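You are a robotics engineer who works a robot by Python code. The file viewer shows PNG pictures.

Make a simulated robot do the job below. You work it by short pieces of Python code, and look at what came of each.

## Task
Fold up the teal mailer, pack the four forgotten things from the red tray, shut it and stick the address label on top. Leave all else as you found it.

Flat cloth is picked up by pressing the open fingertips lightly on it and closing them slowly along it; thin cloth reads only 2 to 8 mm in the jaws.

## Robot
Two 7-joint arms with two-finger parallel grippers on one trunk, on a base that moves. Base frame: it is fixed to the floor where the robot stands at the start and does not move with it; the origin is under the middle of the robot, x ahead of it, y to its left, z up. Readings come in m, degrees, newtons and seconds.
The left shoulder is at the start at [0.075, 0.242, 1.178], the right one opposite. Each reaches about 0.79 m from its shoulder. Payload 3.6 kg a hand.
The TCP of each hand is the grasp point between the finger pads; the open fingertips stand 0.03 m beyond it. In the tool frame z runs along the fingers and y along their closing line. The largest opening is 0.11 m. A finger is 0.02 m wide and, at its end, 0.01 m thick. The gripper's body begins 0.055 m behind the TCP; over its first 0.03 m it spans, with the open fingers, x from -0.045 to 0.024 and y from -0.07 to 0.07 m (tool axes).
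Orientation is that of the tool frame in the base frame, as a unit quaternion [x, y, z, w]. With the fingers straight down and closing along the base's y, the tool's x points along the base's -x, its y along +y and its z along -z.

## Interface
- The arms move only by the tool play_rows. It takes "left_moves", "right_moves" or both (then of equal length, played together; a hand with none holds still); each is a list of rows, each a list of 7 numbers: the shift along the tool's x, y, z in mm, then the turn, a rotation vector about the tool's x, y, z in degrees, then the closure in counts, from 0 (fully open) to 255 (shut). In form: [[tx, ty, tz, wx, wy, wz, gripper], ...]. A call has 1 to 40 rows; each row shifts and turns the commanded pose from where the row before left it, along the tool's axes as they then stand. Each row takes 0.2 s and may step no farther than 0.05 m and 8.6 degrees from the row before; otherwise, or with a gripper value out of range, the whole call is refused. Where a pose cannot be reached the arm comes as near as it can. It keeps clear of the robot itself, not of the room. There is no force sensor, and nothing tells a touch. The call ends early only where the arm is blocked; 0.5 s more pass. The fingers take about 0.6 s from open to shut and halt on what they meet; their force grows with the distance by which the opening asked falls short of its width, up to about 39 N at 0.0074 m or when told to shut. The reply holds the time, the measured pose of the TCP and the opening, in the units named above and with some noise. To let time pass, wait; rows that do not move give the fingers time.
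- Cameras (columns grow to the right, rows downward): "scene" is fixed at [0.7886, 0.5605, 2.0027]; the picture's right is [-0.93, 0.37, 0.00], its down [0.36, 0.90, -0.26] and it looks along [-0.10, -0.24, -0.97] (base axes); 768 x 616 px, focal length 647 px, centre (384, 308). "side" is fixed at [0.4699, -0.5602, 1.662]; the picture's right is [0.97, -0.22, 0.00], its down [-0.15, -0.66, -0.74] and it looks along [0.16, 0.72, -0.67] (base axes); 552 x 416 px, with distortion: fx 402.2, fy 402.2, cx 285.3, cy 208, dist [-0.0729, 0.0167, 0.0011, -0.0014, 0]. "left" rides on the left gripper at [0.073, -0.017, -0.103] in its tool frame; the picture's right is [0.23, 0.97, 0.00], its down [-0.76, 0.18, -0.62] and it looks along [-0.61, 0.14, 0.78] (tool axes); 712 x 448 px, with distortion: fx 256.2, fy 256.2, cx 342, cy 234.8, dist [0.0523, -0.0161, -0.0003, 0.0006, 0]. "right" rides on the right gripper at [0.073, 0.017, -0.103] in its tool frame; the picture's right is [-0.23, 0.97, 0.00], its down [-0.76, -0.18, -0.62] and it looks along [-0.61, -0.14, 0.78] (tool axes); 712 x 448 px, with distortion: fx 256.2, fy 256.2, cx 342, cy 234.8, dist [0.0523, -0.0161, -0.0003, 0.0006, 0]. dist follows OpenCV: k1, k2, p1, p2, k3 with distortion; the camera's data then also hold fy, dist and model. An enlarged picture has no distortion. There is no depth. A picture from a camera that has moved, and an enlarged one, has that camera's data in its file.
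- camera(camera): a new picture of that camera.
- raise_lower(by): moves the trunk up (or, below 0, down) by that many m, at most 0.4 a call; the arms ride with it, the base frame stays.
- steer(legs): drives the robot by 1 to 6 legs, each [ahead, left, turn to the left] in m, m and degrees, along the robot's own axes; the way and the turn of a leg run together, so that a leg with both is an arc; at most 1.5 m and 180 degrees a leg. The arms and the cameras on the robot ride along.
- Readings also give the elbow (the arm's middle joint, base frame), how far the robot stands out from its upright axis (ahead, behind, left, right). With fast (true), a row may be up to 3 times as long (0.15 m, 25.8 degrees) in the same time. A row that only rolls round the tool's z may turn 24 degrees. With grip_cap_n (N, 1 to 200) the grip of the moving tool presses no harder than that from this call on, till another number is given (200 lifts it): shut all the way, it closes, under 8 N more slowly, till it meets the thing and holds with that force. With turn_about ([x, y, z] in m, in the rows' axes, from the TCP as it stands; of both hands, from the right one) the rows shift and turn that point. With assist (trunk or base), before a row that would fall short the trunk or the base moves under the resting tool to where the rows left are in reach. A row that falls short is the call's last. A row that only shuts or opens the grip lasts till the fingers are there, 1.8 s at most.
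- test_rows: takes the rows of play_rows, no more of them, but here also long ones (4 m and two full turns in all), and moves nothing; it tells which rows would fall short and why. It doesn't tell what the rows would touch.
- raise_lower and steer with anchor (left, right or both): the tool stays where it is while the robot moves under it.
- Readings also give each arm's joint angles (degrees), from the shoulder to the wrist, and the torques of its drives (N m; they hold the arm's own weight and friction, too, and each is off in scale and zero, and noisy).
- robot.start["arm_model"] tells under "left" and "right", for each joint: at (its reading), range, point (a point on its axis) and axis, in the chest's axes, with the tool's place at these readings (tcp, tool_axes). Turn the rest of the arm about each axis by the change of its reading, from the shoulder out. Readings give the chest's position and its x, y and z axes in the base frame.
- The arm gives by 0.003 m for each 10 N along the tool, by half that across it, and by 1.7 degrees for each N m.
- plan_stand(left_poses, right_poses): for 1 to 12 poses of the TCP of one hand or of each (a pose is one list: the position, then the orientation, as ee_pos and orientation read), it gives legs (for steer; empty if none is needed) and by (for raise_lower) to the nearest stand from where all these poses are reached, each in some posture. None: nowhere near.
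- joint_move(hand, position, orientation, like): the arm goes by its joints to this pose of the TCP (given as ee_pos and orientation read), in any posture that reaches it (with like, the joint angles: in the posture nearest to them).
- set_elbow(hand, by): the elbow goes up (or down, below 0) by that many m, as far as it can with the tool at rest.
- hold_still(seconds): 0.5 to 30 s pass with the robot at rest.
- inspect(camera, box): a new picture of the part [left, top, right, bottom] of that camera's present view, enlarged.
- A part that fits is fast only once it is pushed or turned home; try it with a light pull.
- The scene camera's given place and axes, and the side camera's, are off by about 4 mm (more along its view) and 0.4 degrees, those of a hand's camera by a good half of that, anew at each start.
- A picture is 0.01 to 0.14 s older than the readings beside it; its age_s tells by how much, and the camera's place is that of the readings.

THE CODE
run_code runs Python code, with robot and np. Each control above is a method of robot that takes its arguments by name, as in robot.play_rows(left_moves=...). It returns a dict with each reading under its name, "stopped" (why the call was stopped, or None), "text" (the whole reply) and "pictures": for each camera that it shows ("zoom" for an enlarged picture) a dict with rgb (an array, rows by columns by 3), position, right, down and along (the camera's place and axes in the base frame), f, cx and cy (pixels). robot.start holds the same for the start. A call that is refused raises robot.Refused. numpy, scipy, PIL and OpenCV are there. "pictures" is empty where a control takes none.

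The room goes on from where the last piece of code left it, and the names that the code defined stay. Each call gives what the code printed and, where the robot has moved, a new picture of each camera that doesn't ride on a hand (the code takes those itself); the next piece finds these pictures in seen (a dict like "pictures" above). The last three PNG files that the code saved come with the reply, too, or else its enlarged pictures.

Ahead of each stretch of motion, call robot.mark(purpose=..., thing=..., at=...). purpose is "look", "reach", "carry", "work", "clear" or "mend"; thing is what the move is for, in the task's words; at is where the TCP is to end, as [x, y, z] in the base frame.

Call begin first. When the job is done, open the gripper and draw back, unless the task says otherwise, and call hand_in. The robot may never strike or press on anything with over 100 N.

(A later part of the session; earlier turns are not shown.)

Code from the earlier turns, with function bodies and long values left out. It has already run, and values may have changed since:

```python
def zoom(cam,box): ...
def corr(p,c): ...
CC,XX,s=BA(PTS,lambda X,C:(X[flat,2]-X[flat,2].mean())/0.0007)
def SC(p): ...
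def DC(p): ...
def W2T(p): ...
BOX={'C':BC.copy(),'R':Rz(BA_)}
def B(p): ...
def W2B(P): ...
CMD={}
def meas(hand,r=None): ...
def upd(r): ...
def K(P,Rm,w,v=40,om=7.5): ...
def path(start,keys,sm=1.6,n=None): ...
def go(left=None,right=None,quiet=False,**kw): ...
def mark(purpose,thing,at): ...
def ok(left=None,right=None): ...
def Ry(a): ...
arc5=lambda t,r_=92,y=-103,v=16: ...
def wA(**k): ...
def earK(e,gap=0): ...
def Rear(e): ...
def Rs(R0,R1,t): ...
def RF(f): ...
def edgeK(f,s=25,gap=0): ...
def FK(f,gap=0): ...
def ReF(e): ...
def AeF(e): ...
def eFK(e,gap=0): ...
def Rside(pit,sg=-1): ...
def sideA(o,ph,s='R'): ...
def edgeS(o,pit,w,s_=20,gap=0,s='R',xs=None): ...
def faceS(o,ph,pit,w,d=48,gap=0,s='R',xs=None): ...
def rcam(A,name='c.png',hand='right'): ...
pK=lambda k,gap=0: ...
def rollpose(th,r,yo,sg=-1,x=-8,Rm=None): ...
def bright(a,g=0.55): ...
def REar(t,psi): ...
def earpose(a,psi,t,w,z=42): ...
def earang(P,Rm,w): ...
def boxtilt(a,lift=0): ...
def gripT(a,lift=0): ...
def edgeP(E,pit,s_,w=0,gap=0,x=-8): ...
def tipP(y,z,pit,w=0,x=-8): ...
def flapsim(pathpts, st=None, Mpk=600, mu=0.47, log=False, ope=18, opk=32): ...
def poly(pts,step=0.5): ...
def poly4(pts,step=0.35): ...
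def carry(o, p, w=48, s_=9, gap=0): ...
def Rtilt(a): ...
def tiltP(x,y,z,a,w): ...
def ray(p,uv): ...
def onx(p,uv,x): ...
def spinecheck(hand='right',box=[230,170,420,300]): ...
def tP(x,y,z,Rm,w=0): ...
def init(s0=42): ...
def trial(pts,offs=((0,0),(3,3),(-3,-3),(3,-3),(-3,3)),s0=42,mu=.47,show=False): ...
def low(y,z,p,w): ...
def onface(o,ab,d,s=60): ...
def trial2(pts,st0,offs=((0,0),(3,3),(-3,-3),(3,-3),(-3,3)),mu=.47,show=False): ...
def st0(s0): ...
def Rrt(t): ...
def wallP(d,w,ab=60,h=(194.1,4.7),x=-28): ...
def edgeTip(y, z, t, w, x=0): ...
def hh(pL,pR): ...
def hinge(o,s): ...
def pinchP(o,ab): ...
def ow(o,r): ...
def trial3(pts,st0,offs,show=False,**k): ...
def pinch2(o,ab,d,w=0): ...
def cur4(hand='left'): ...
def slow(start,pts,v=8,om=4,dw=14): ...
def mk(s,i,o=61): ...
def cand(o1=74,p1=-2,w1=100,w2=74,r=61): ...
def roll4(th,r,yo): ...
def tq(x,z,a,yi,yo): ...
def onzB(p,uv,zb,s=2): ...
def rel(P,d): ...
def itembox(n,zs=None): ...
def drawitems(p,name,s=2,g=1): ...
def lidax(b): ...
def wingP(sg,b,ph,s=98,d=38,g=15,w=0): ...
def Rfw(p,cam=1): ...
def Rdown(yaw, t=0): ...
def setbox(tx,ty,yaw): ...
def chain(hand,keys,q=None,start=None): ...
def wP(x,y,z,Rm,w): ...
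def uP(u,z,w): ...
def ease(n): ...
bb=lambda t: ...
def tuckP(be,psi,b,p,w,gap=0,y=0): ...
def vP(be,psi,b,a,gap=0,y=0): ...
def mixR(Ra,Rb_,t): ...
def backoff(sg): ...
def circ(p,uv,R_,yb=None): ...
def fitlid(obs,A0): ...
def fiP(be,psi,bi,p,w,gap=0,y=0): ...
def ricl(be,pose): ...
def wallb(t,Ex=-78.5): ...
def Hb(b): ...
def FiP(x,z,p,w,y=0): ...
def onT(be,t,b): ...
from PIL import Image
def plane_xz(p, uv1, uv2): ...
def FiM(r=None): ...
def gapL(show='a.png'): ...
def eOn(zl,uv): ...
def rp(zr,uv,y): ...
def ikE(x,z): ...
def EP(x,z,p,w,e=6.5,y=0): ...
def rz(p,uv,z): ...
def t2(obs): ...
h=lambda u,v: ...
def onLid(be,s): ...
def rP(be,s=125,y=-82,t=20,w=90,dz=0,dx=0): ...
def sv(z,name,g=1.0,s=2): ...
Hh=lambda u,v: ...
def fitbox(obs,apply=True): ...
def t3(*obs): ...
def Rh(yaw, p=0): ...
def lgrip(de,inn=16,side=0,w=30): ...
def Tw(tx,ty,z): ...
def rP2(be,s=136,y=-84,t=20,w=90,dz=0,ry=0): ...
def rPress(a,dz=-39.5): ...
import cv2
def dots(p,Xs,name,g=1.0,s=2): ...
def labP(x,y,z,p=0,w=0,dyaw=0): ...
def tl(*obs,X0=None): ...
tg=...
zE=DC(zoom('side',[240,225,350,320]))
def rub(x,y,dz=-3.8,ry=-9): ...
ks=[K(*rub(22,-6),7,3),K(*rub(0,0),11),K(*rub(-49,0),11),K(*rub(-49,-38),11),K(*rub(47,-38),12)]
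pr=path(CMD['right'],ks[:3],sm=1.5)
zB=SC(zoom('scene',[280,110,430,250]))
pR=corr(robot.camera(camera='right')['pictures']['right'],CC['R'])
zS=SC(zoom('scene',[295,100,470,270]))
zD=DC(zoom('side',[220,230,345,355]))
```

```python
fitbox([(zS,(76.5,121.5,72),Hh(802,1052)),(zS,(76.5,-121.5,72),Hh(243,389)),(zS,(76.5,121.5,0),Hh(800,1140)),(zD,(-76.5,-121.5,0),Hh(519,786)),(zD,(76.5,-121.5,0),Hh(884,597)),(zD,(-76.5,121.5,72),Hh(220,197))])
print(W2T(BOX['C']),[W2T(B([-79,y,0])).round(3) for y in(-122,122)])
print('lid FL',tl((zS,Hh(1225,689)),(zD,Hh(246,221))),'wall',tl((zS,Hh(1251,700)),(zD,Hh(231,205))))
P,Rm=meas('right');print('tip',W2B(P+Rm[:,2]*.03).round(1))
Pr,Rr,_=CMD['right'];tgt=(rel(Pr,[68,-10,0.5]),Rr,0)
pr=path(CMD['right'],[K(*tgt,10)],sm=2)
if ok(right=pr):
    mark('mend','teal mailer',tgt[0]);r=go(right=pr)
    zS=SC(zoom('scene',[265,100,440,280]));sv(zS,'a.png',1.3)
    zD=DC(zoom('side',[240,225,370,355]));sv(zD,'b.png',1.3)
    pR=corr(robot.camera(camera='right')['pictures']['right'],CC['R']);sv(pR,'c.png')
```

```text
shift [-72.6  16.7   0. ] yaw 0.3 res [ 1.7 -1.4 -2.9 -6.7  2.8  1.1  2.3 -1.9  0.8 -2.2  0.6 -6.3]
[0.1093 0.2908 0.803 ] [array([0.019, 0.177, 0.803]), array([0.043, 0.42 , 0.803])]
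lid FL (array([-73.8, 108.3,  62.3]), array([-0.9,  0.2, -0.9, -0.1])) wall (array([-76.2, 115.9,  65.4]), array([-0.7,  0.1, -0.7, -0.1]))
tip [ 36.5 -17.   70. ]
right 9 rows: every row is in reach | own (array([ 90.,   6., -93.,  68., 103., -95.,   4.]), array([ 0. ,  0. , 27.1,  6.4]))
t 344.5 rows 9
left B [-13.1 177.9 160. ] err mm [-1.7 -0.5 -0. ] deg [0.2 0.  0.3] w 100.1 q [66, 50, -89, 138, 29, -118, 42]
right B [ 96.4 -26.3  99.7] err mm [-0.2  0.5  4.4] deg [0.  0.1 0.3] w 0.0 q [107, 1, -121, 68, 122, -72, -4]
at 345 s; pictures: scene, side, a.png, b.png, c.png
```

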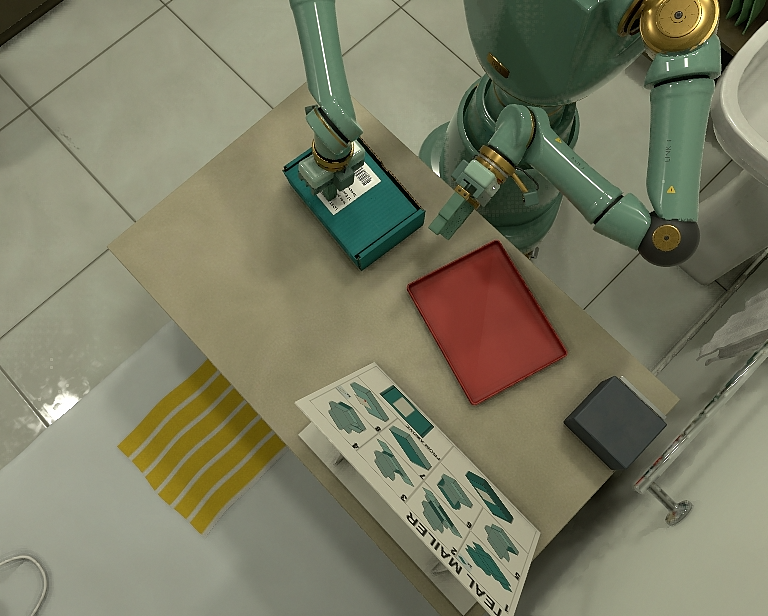

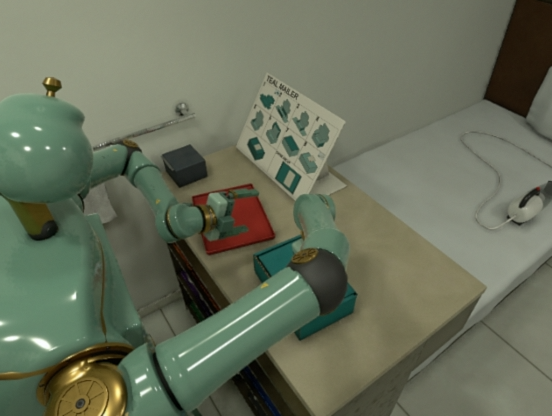

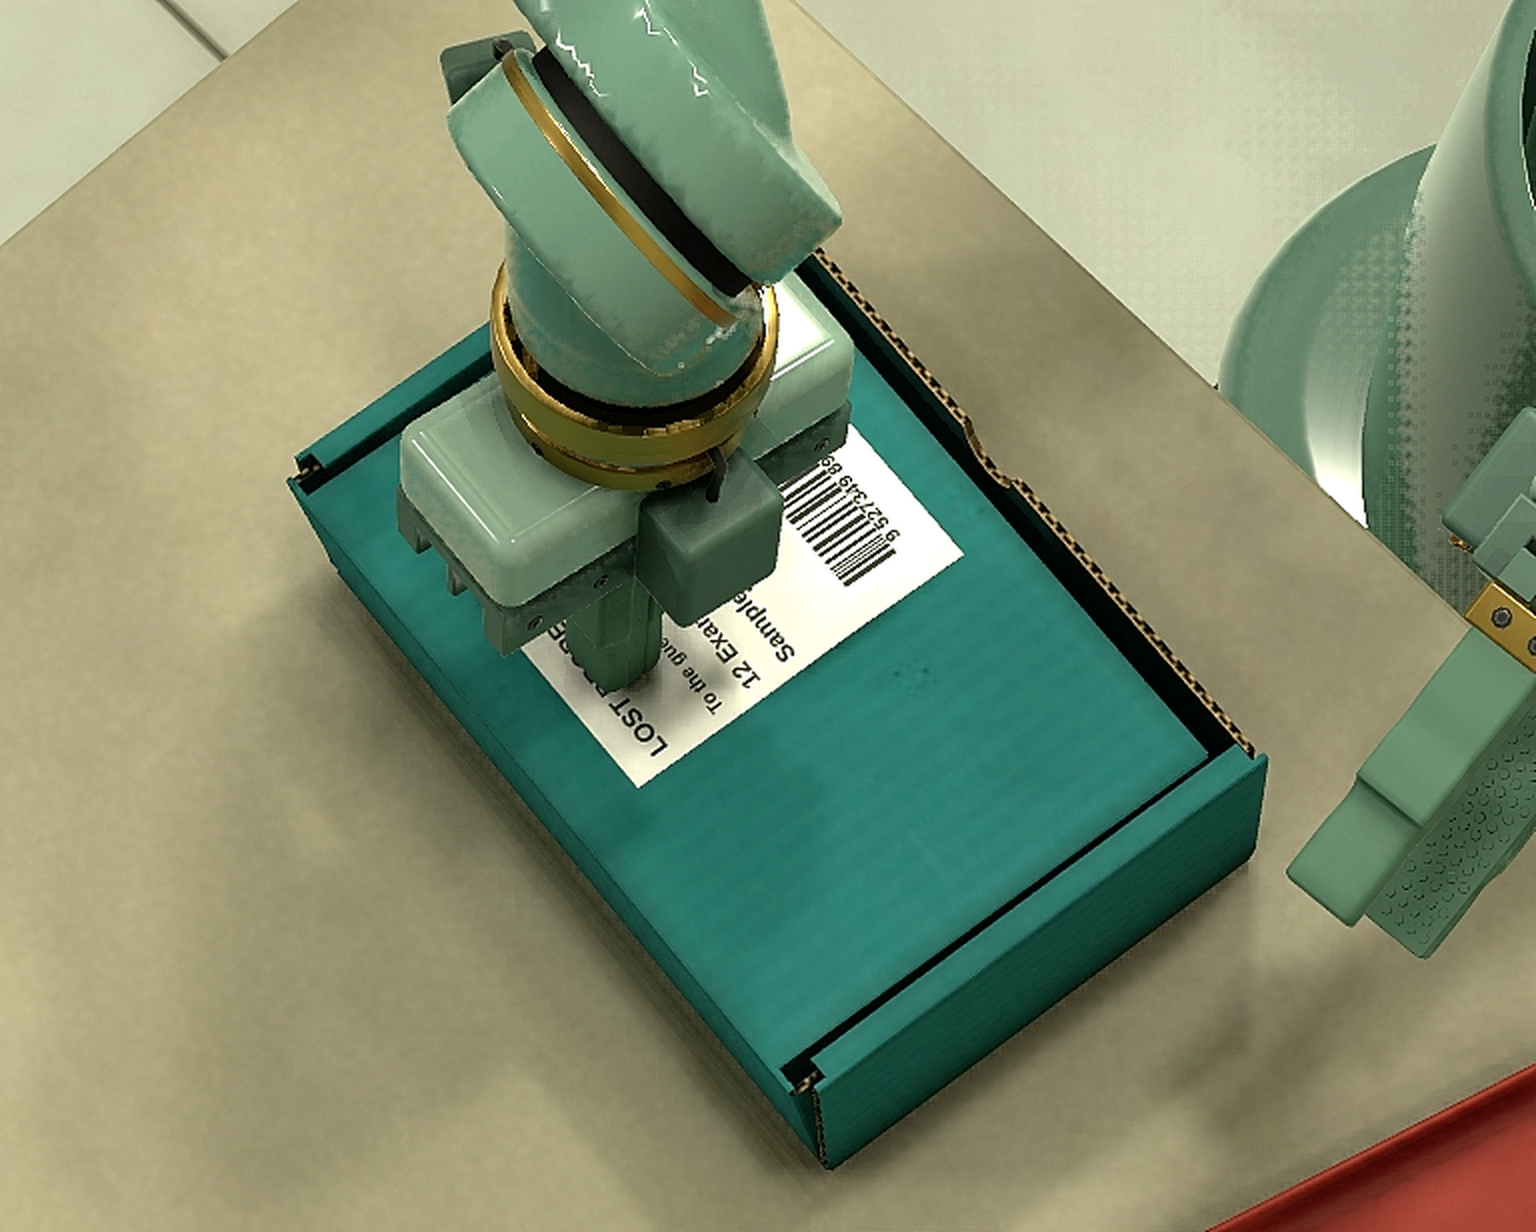

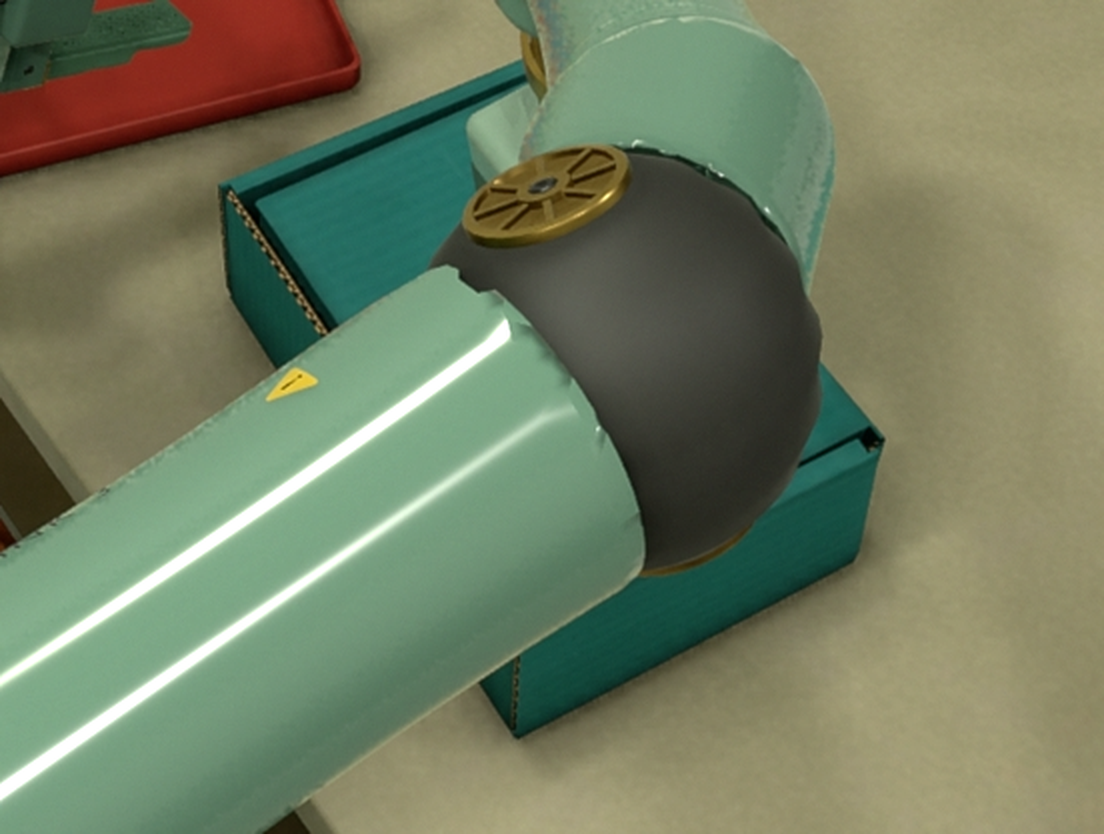

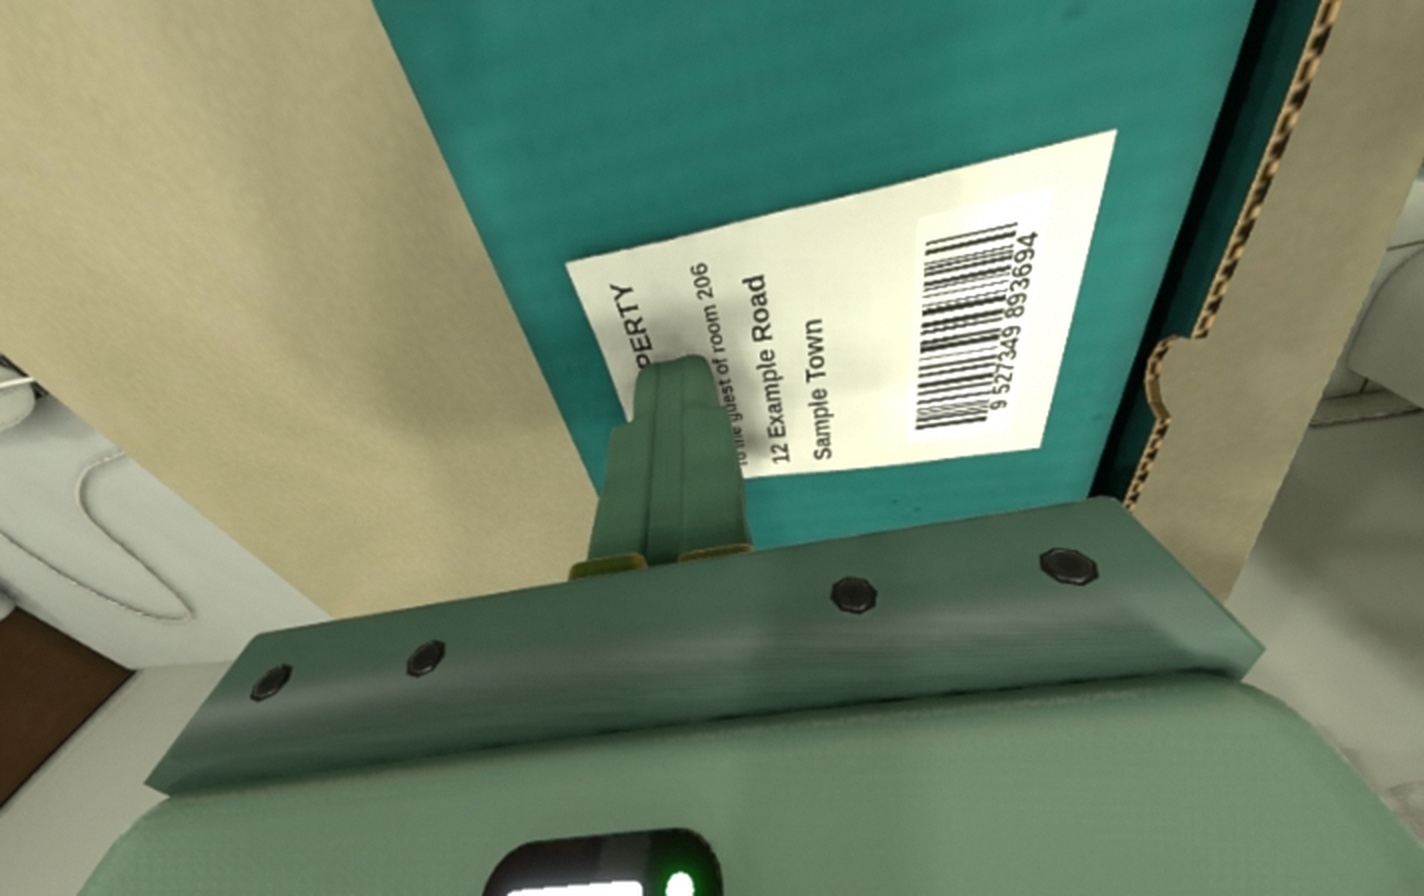

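```python
fitbox([(zS,(-76.5,121.5,72),Hh(1267,757)),(zS,(76.5,121.5,72),Hh(825,1080)),(zS,(76.5,-121.5,72),Hh(296,458)),(zS,(76.5,121.5,0),Hh(832,1169)),(zD,(-76.5,-121.5,0),Hh(518,738)),(zD,(76.5,-121.5,0),Hh(855,561)),(zD,(-76.5,121.5,72),Hh(220,186))])
print(W2T(BOX['C']))
print('lid FL',tl((zS,Hh(1207,752)),(zD,Hh(255,201))),'wall',tl((zS,Hh(1252,752)),(zD,Hh(230,194))),'back top',tl((zS,Hh(289,481)),(zD,Hh(885,439))),'side wall back top',tl((zS,Hh(296,458)),(zD,Hh(877,448))))
P,Rm=meas('right');print('tip',W2B(P+Rm[:,2]*.03).round(1),W2B(CMD['right'][0]+CMD['right'][1][:,2]*.03).round(1))
print('label',rz(zS,Hh(640,788),70),rz(zS,Hh(964,553),64))
```

```text
shift [55.1 -9.5  0. ] yaw 0.2 res [ 0.  -1.1  1.4  2.5 -1.2 -7.5  3.  -0.5  3.2 -1.6  1.7 -2.   0.7 -6.1]
[0.1632 0.2759 0.803 ]
lid FL (array([-67.5, 108.1,  63.1]), array([ 0.7, -0.1,  0.7,  0.1])) wall (array([-75.9, 116. ,  64.6]), array([-0.2,  0. , -0.2, -0. ])) back top (array([  83.5, -116. ,   66. ]), array([-0.1,  0. , -0.1,  0. ])) side wall back top (array([  77.7, -119.1,   68.1]), array([ 0.4, -0. ,  0.4, -0. ]))
tip [ 45.8 -17.   70.1] [ 46.1 -17.5  65.7]
label [63.4 20.9 70. ] [-51.5  19.1  64. ]
at 345 s; pictures: none, as the robot has not moved
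```

```python
Pr,Rr,_=CMD['right']
Rf_=BOX['R']@Ry(-3)@BOX['R'].T@Rrt(0)
def dab(x,dz,y=-18,Rm=None): return tP(x,y,70-(36-x)*0.05+dz,Rf_ if Rm is None else Rm,0)
s1=[(rel(Pr,[d,0,0]),Rr,0) for d in(-2,-4.5,-6)]
s2=[(rel(Pr,[-6,0,4]),Rr,0),(rel(Pr,[-7,0,10.5]),Rr,0),dab(27,9,Rm=mixR(Rr,Rf_,.4)),dab(10,9,Rm=mixR(Rr,Rf_,.8)),dab(1,5),dab(0,0.5),dab(0,-2.5),dab(0,-4),dab(0,-4),dab(0,-4)]
s3=[dab(0,0),dab(-1,6),dab(-13,9),dab(-29,9),dab(-38,5),dab(-39,0.5),dab(-39,-2.5),dab(-39,-4),dab(-39,-4)]
if ok(right=s1+s2+s3):
    mark('mend','lid of the mailer',s1[-1][0]);r=go(right=s1)
    mark('work','address label',s2[-1][0]);r=go(right=s2[:-1])
    mark('work','address label',s3[-1][0]);r=go(right=s3)
    zS=SC(zoom('scene',[265,100,440,280]));sv(zS,'a.png',1.3)
    pR=corr(robot.camera(camera='right')['pictures']['right'],CC['R']);sv(pR,'c.png')
```

```text
right 22 rows: every row is in reach | own (array([  86.,   12.,  -89.,   86.,  108., -105.,   20.]), array([ 0. ,  0. , 26.2,  6.3]))
t 345.6 rows 3
left B [-68.  186.8 160. ] err mm [-1.9 -1.3 -0. ] deg [0.2 0.  0.3] w 100.1 q [66, 50, -89, 138, 29, -118, 42]
right B [ 37.5 -17.2 100.4] err mm [2.  0.3 5.1] deg [ 0.2 -0.6  0.2] w 0.0 q [107, 2, -122, 70, 120, -71, -2]
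t 347.5 rows 9
left B [-68.5 186.5 161.3] err mm [-2.4 -1.5  1.3] deg [0.2 0.  0.3] w 100.1 q [66, 50, -90, 138, 29, -117, 42]
right B [ -1.5 -18.3  99.8] err mm [ 0.1 -0.3  5.6] deg [-0.2 -0.3  0.3] w 0.0 q [108, 3, -121, 76, 125, -73, -1]
t 349.4 rows 9
left B [-68.5 186.5 161.2] err mm [-2.4 -1.5  1.2] deg [0.2 0.  0.3] w 100.1 q [66, 50, -90, 138, 29, -118, 42]
right B [-40.8 -17.5  98.5] err mm [-0.2  0.5  6.3] deg [-0.1 -0.3  0.3] w 0.0 q [112, 4, -123, 87, 122, -69, 6]
at 349 s; pictures: scene, side, a.png, c.png
```

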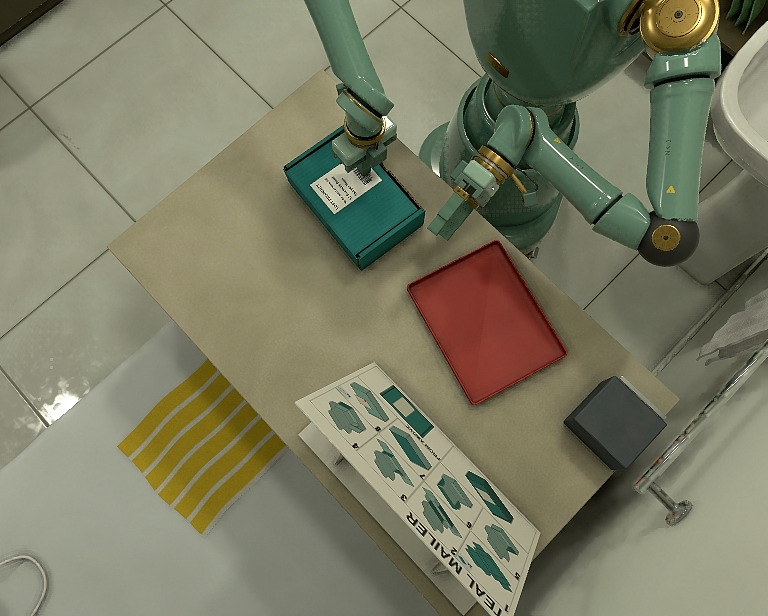

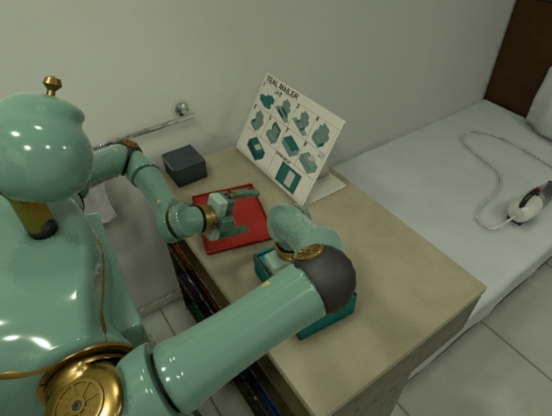

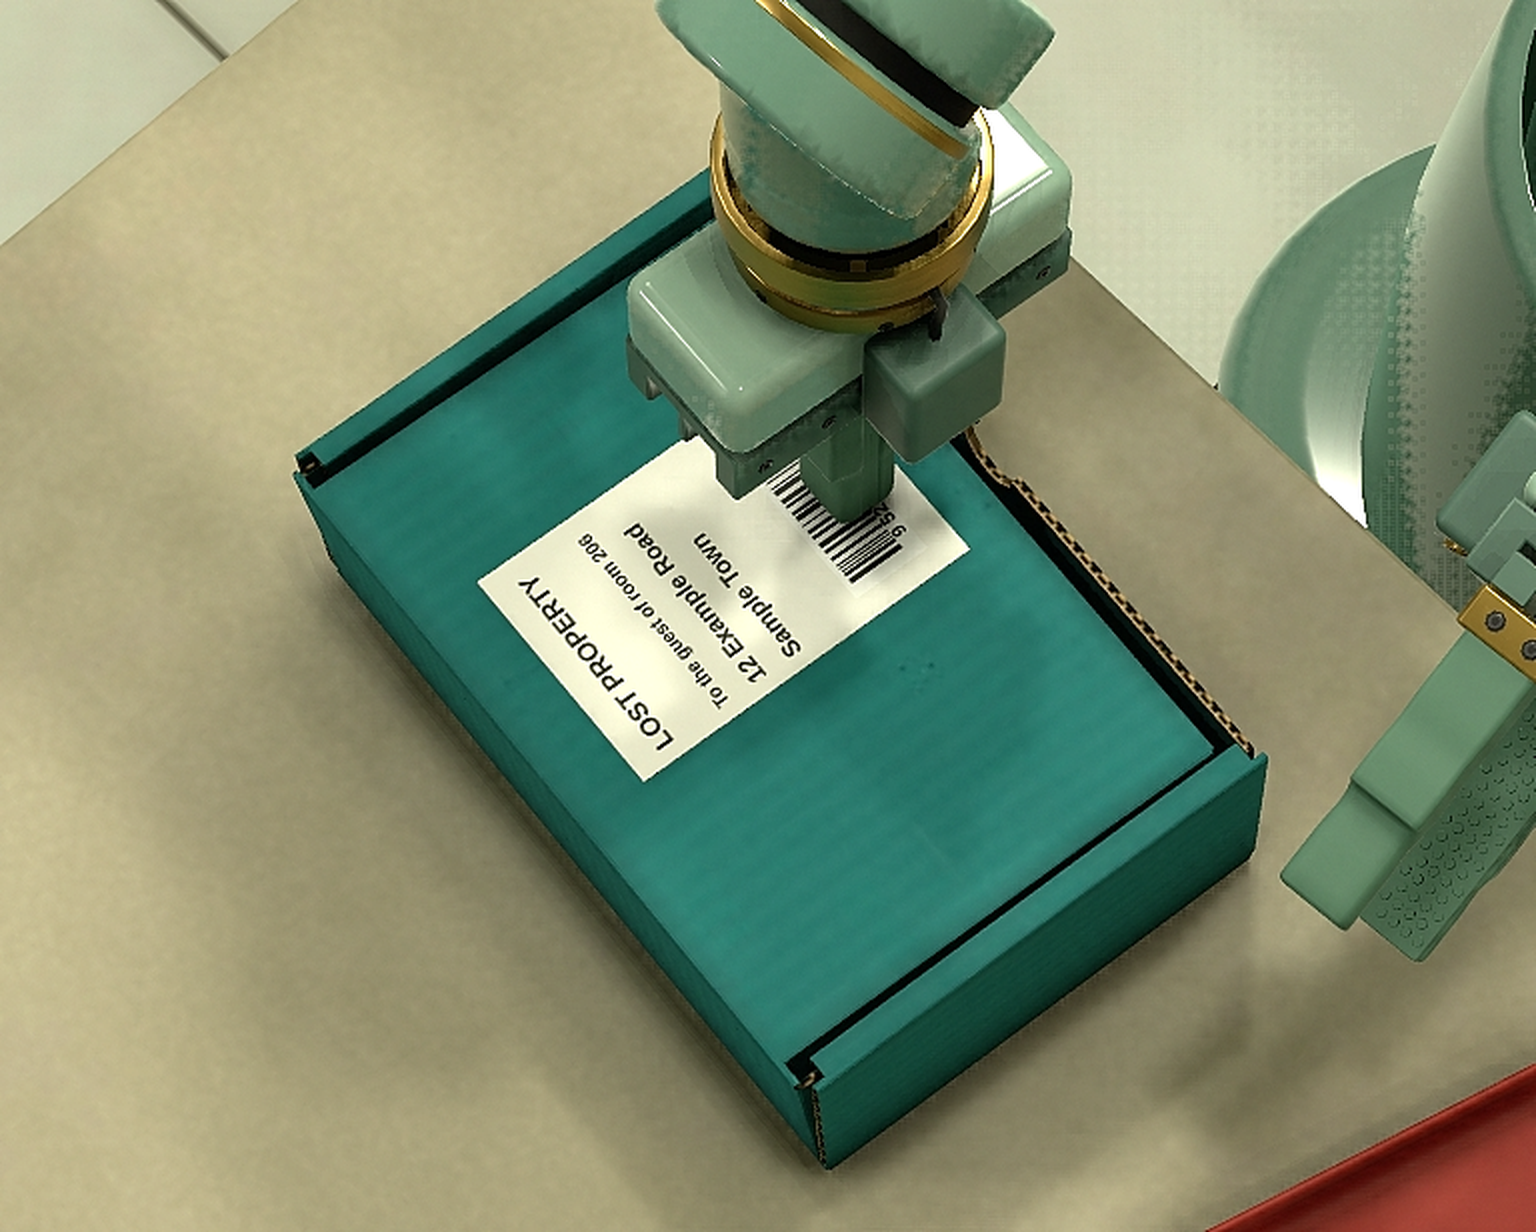

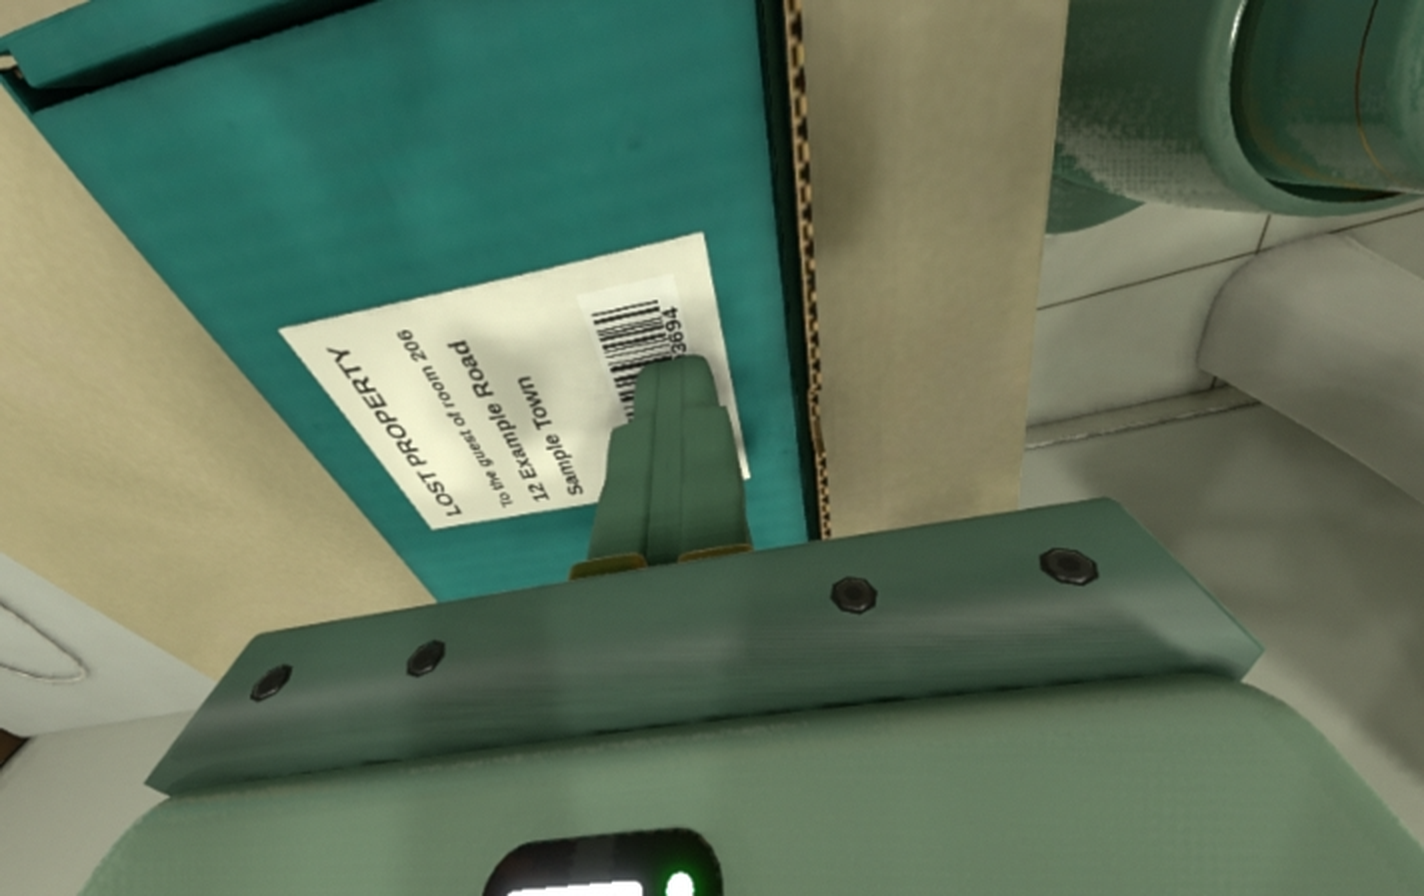

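```python
Pr,Rr,_=CMD['right']
s1=[(rel(Pr,[d,0,z]),Rr,0) for d,z in((-2,0.5),(-4.5,1),(-6.5,1.5),(-6.5,1.5))]
END=tP(-75,-200,185,Rrt(18),100)
L1=(rel(Pr,[-5,0,18]),Rr,0)
s2=path(s1[-1],[K(*L1,7),K(rel(Pr,[-8,-14,55]),Rr,20,25),K(*END,36,6)],sm=1.6)
if ok(right=s1+s2):
    mark('work','lid of the mailer',s1[-1][0]);r=go(right=s1)
    mark('clear','teal mailer',END[0]);r=go(right=s2)
    zS=SC(zoom('scene',[265,100,440,280]));sv(zS,'a.png',1.2)
    zD=DC(zoom('side',[240,220,370,350]));sv(zD,'b.png',1.3)
    pL=robot.camera(camera='left')['pictures']['left'];pR=robot.camera(camera='right')['pictures']['right']
    Image.fromarray(np.vstack([pL['rgb'],pR['rgb']])).resize((1068,1344),Image.LANCZOS).save('c.png')
```

```text
right 15 rows: every row is in reach | own (array([ 95.,  56., -81., 115., 128., -96.,  -1.]), array([ 0. ,  0. , 29. ,  7.9]))
t 350.3 rows 4
left B [-66.2 186.2 159.6] err mm [-0.1 -1.8 -0.4] deg [0.2 0.  0.3] w 100.1 q [66, 50, -90, 138, 29, -118, 42]
right B [-44.6 -18.4  97.5] err mm [ 2.5 -0.4  3.8] deg [-0.1 -0.5  0.2] w 0.0 q [112, 4, -124, 88, 121, -68, 8]
t 353.7 rows 11
left B [-65.9 186.4 159.5] err mm [ 0.2 -1.7 -0.5] deg [0.1 0.2 0.3] w 100.1 q [66, 50, -90, 138, 29, -118, 43]
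right B [ -72.9 -210.5  212.6] err mm [ 2.1 -1.2 -0.9] deg [0. 0. 0.] w 100.4 q [125, 53, -119, 114, 132, -73, -15]
at 354 s; pictures: scene, side, a.png, b.png, c.png
```

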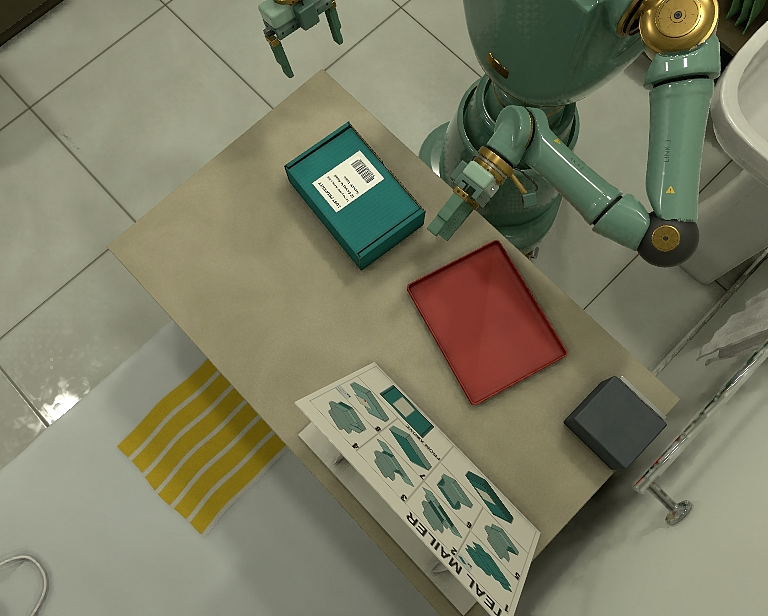

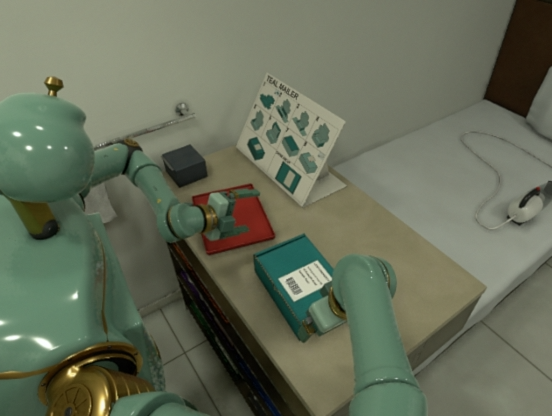

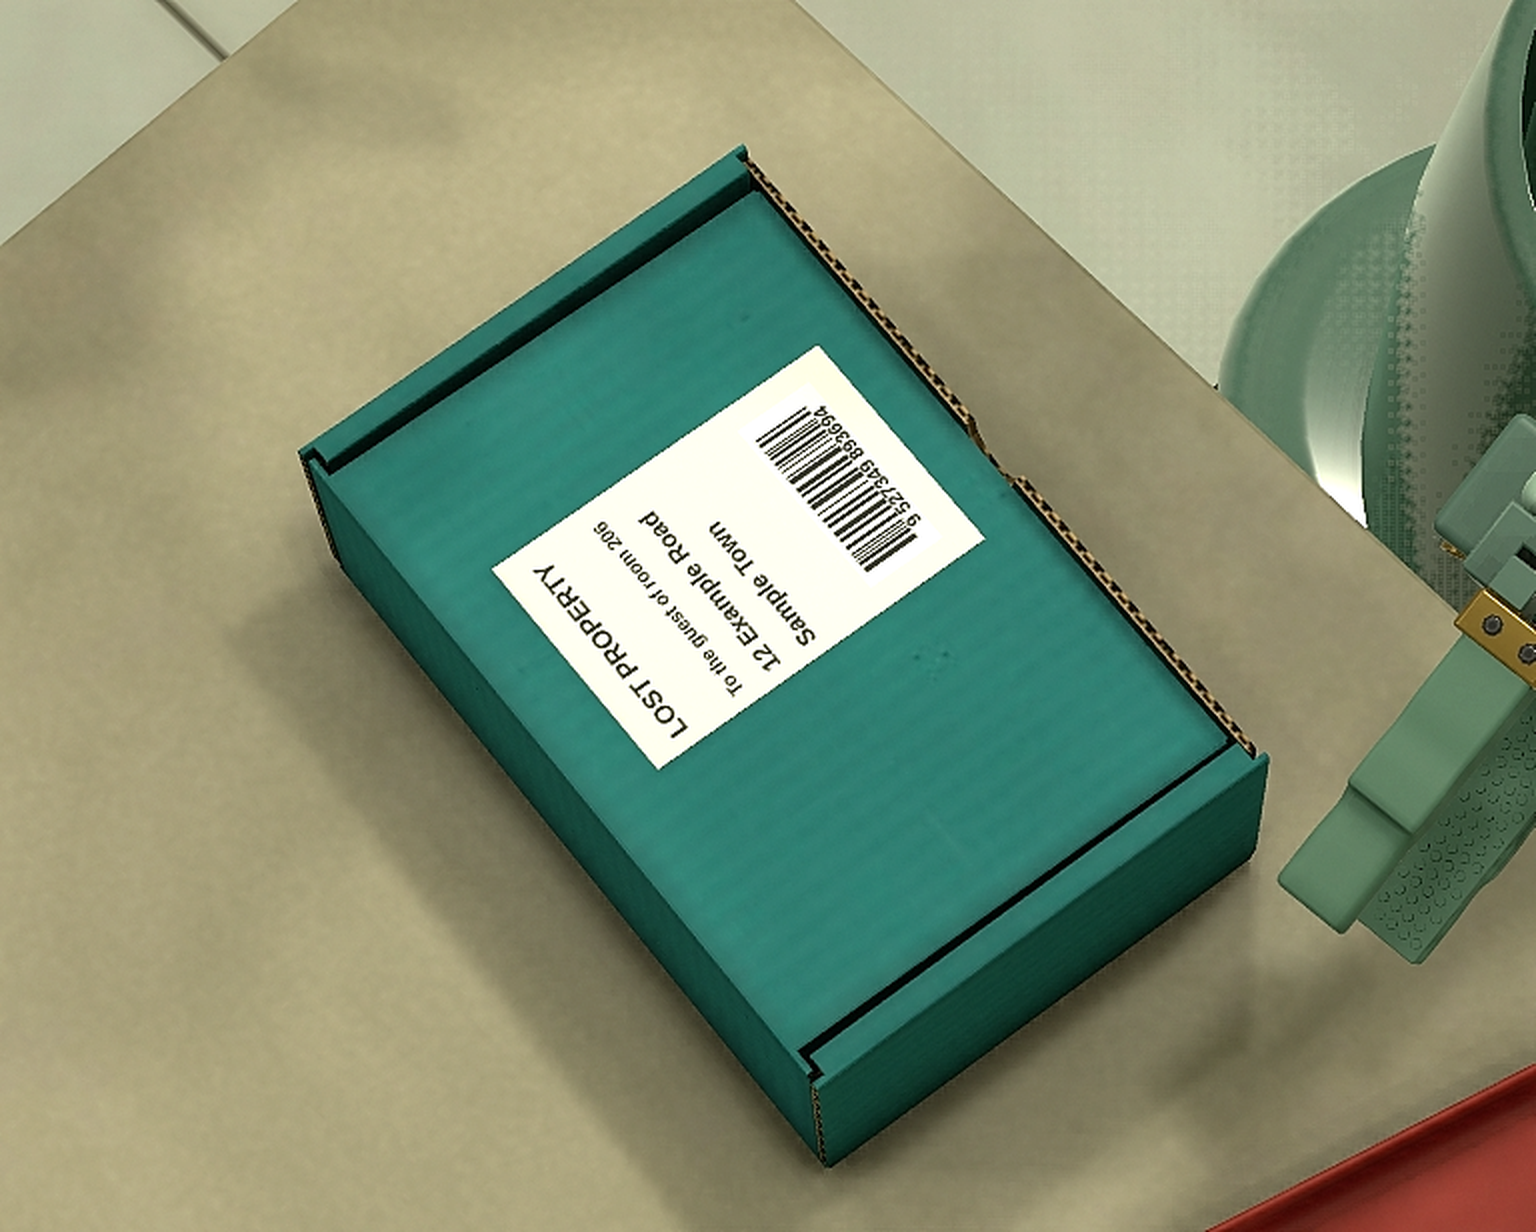

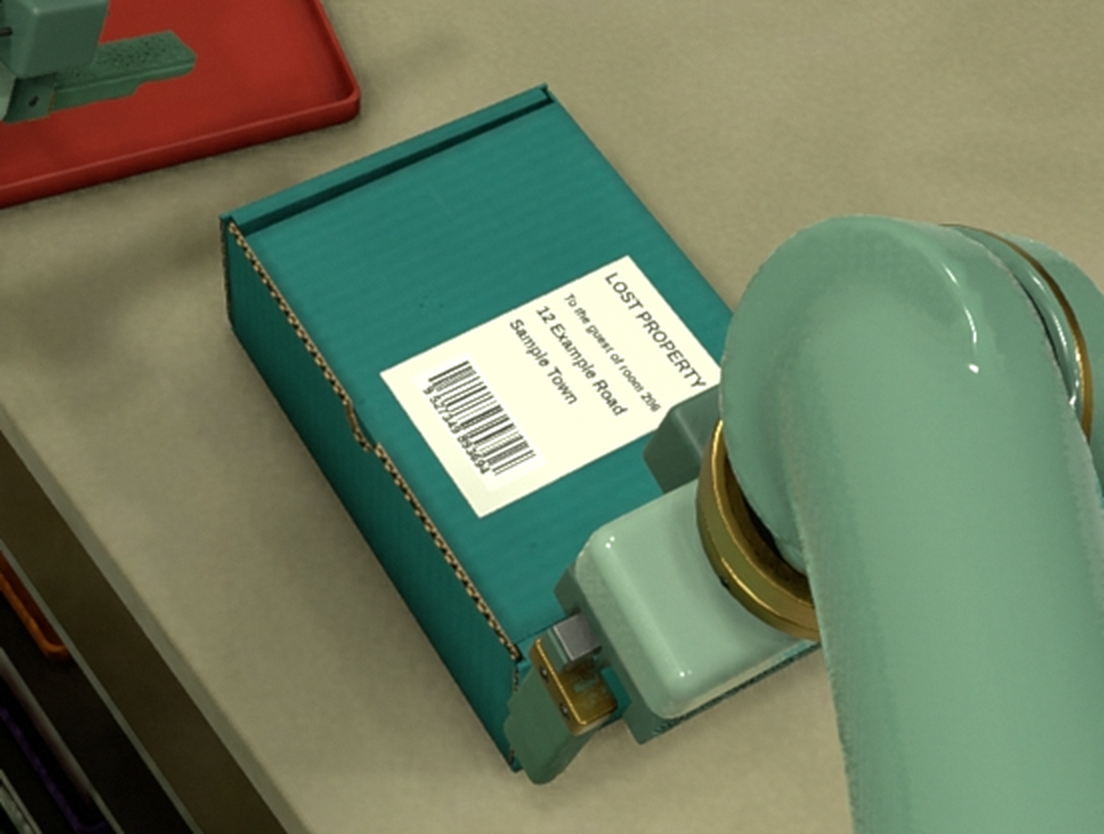

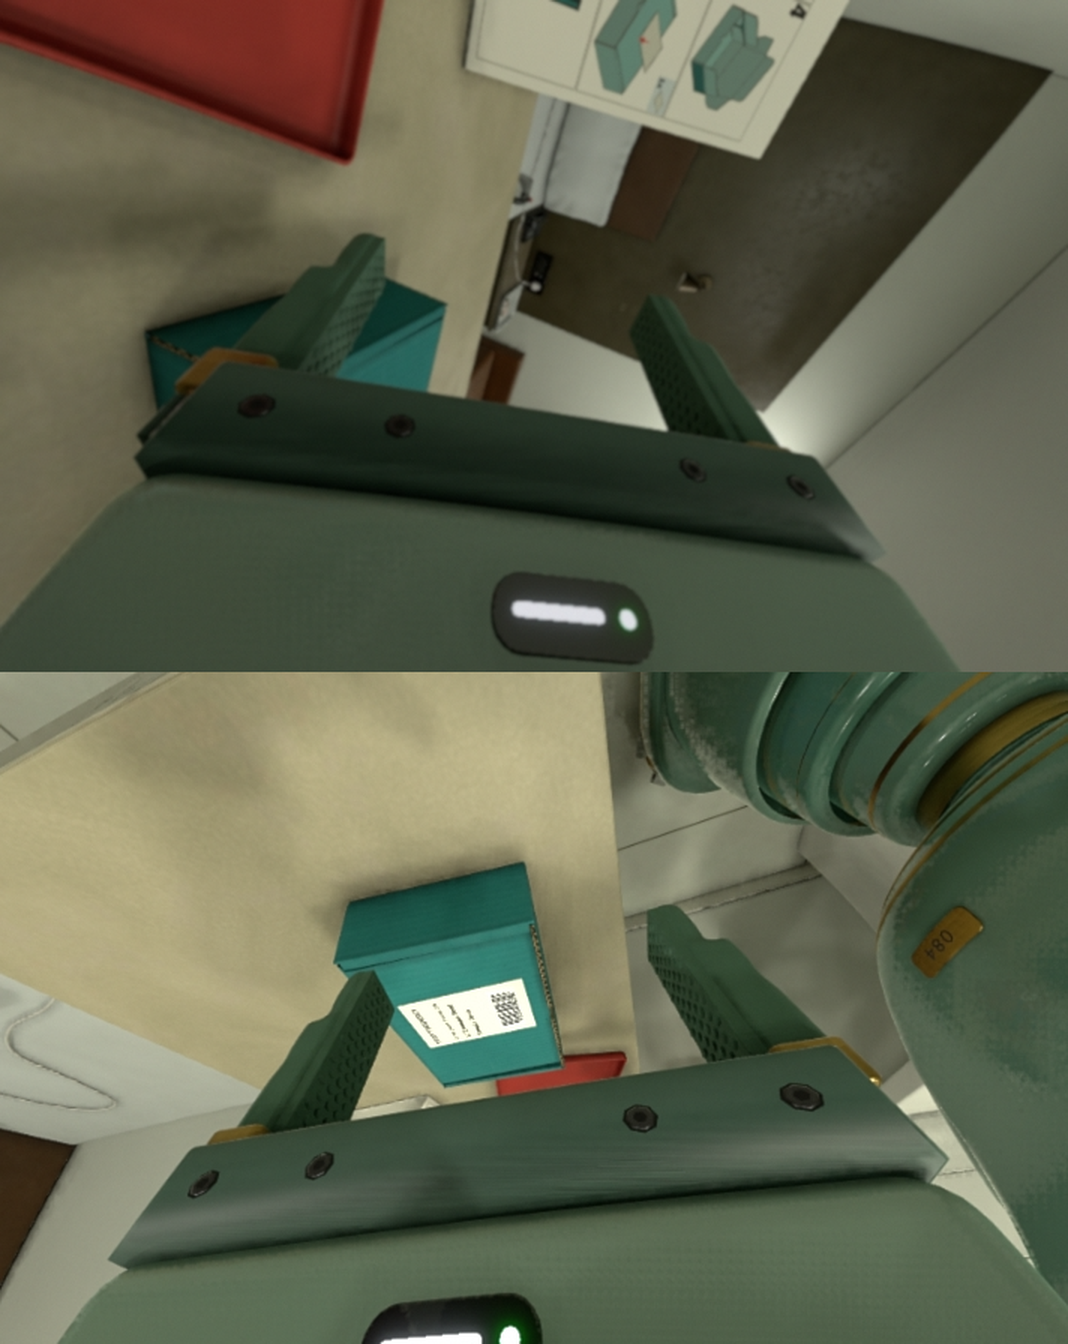

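```python
z0=zS
upd(robot.hold_still(seconds=5))
zS=SC(zoom('scene',[265,100,440,280]));zD=DC(zoom('side',[240,220,370,350]))
g0=cv2.cvtColor(z0['rgb'],cv2.COLOR_RGB2GRAY).astype('float32');g1=cv2.cvtColor(zS['rgb'],cv2.COLOR_RGB2GRAY).astype('float32')
print('shift of label/lid in px (0.45 mm each)',cv2.phaseCorrelate(g0[150:400,230:520],g1[150:400,230:520])[0])
for nm,a,b in(('near R',(818,345),(480,517)),('near L',(985,539),(380,373)),('far L',(659,770),(627,256)),('lid FL',(1228,743),(246,237))):print(nm,tl((zS,Hh(*a)),(zD,Hh(*b)))[0])
s0=robot.start['pictures']['scene']['rgb'];s1=robot.camera(camera='scene')['pictures']['scene']['rgb']
Image.fromarray(np.hstack([s0,s1])).save('a.png');sv(zS,'b.png',1.0)
Image.fromarray(np.hstack([robot.start['pictures']['side']['rgb'],robot.camera(camera='side')['pictures']['side']['rgb']])).save('c.png')
```

```text
shift of label/lid in px (0.45 mm each) (-0.0028577504687063993, -0.001609728543414235)
near R [-58.8 -57.1  64.4]
near L [-58.6  19.5  64.2]
far L [55.8 19.1 67.8]
lid FL [-72.6 109.   62.8]
at 359 s; pictures: scene, side, a.png, b.png, c.png
```

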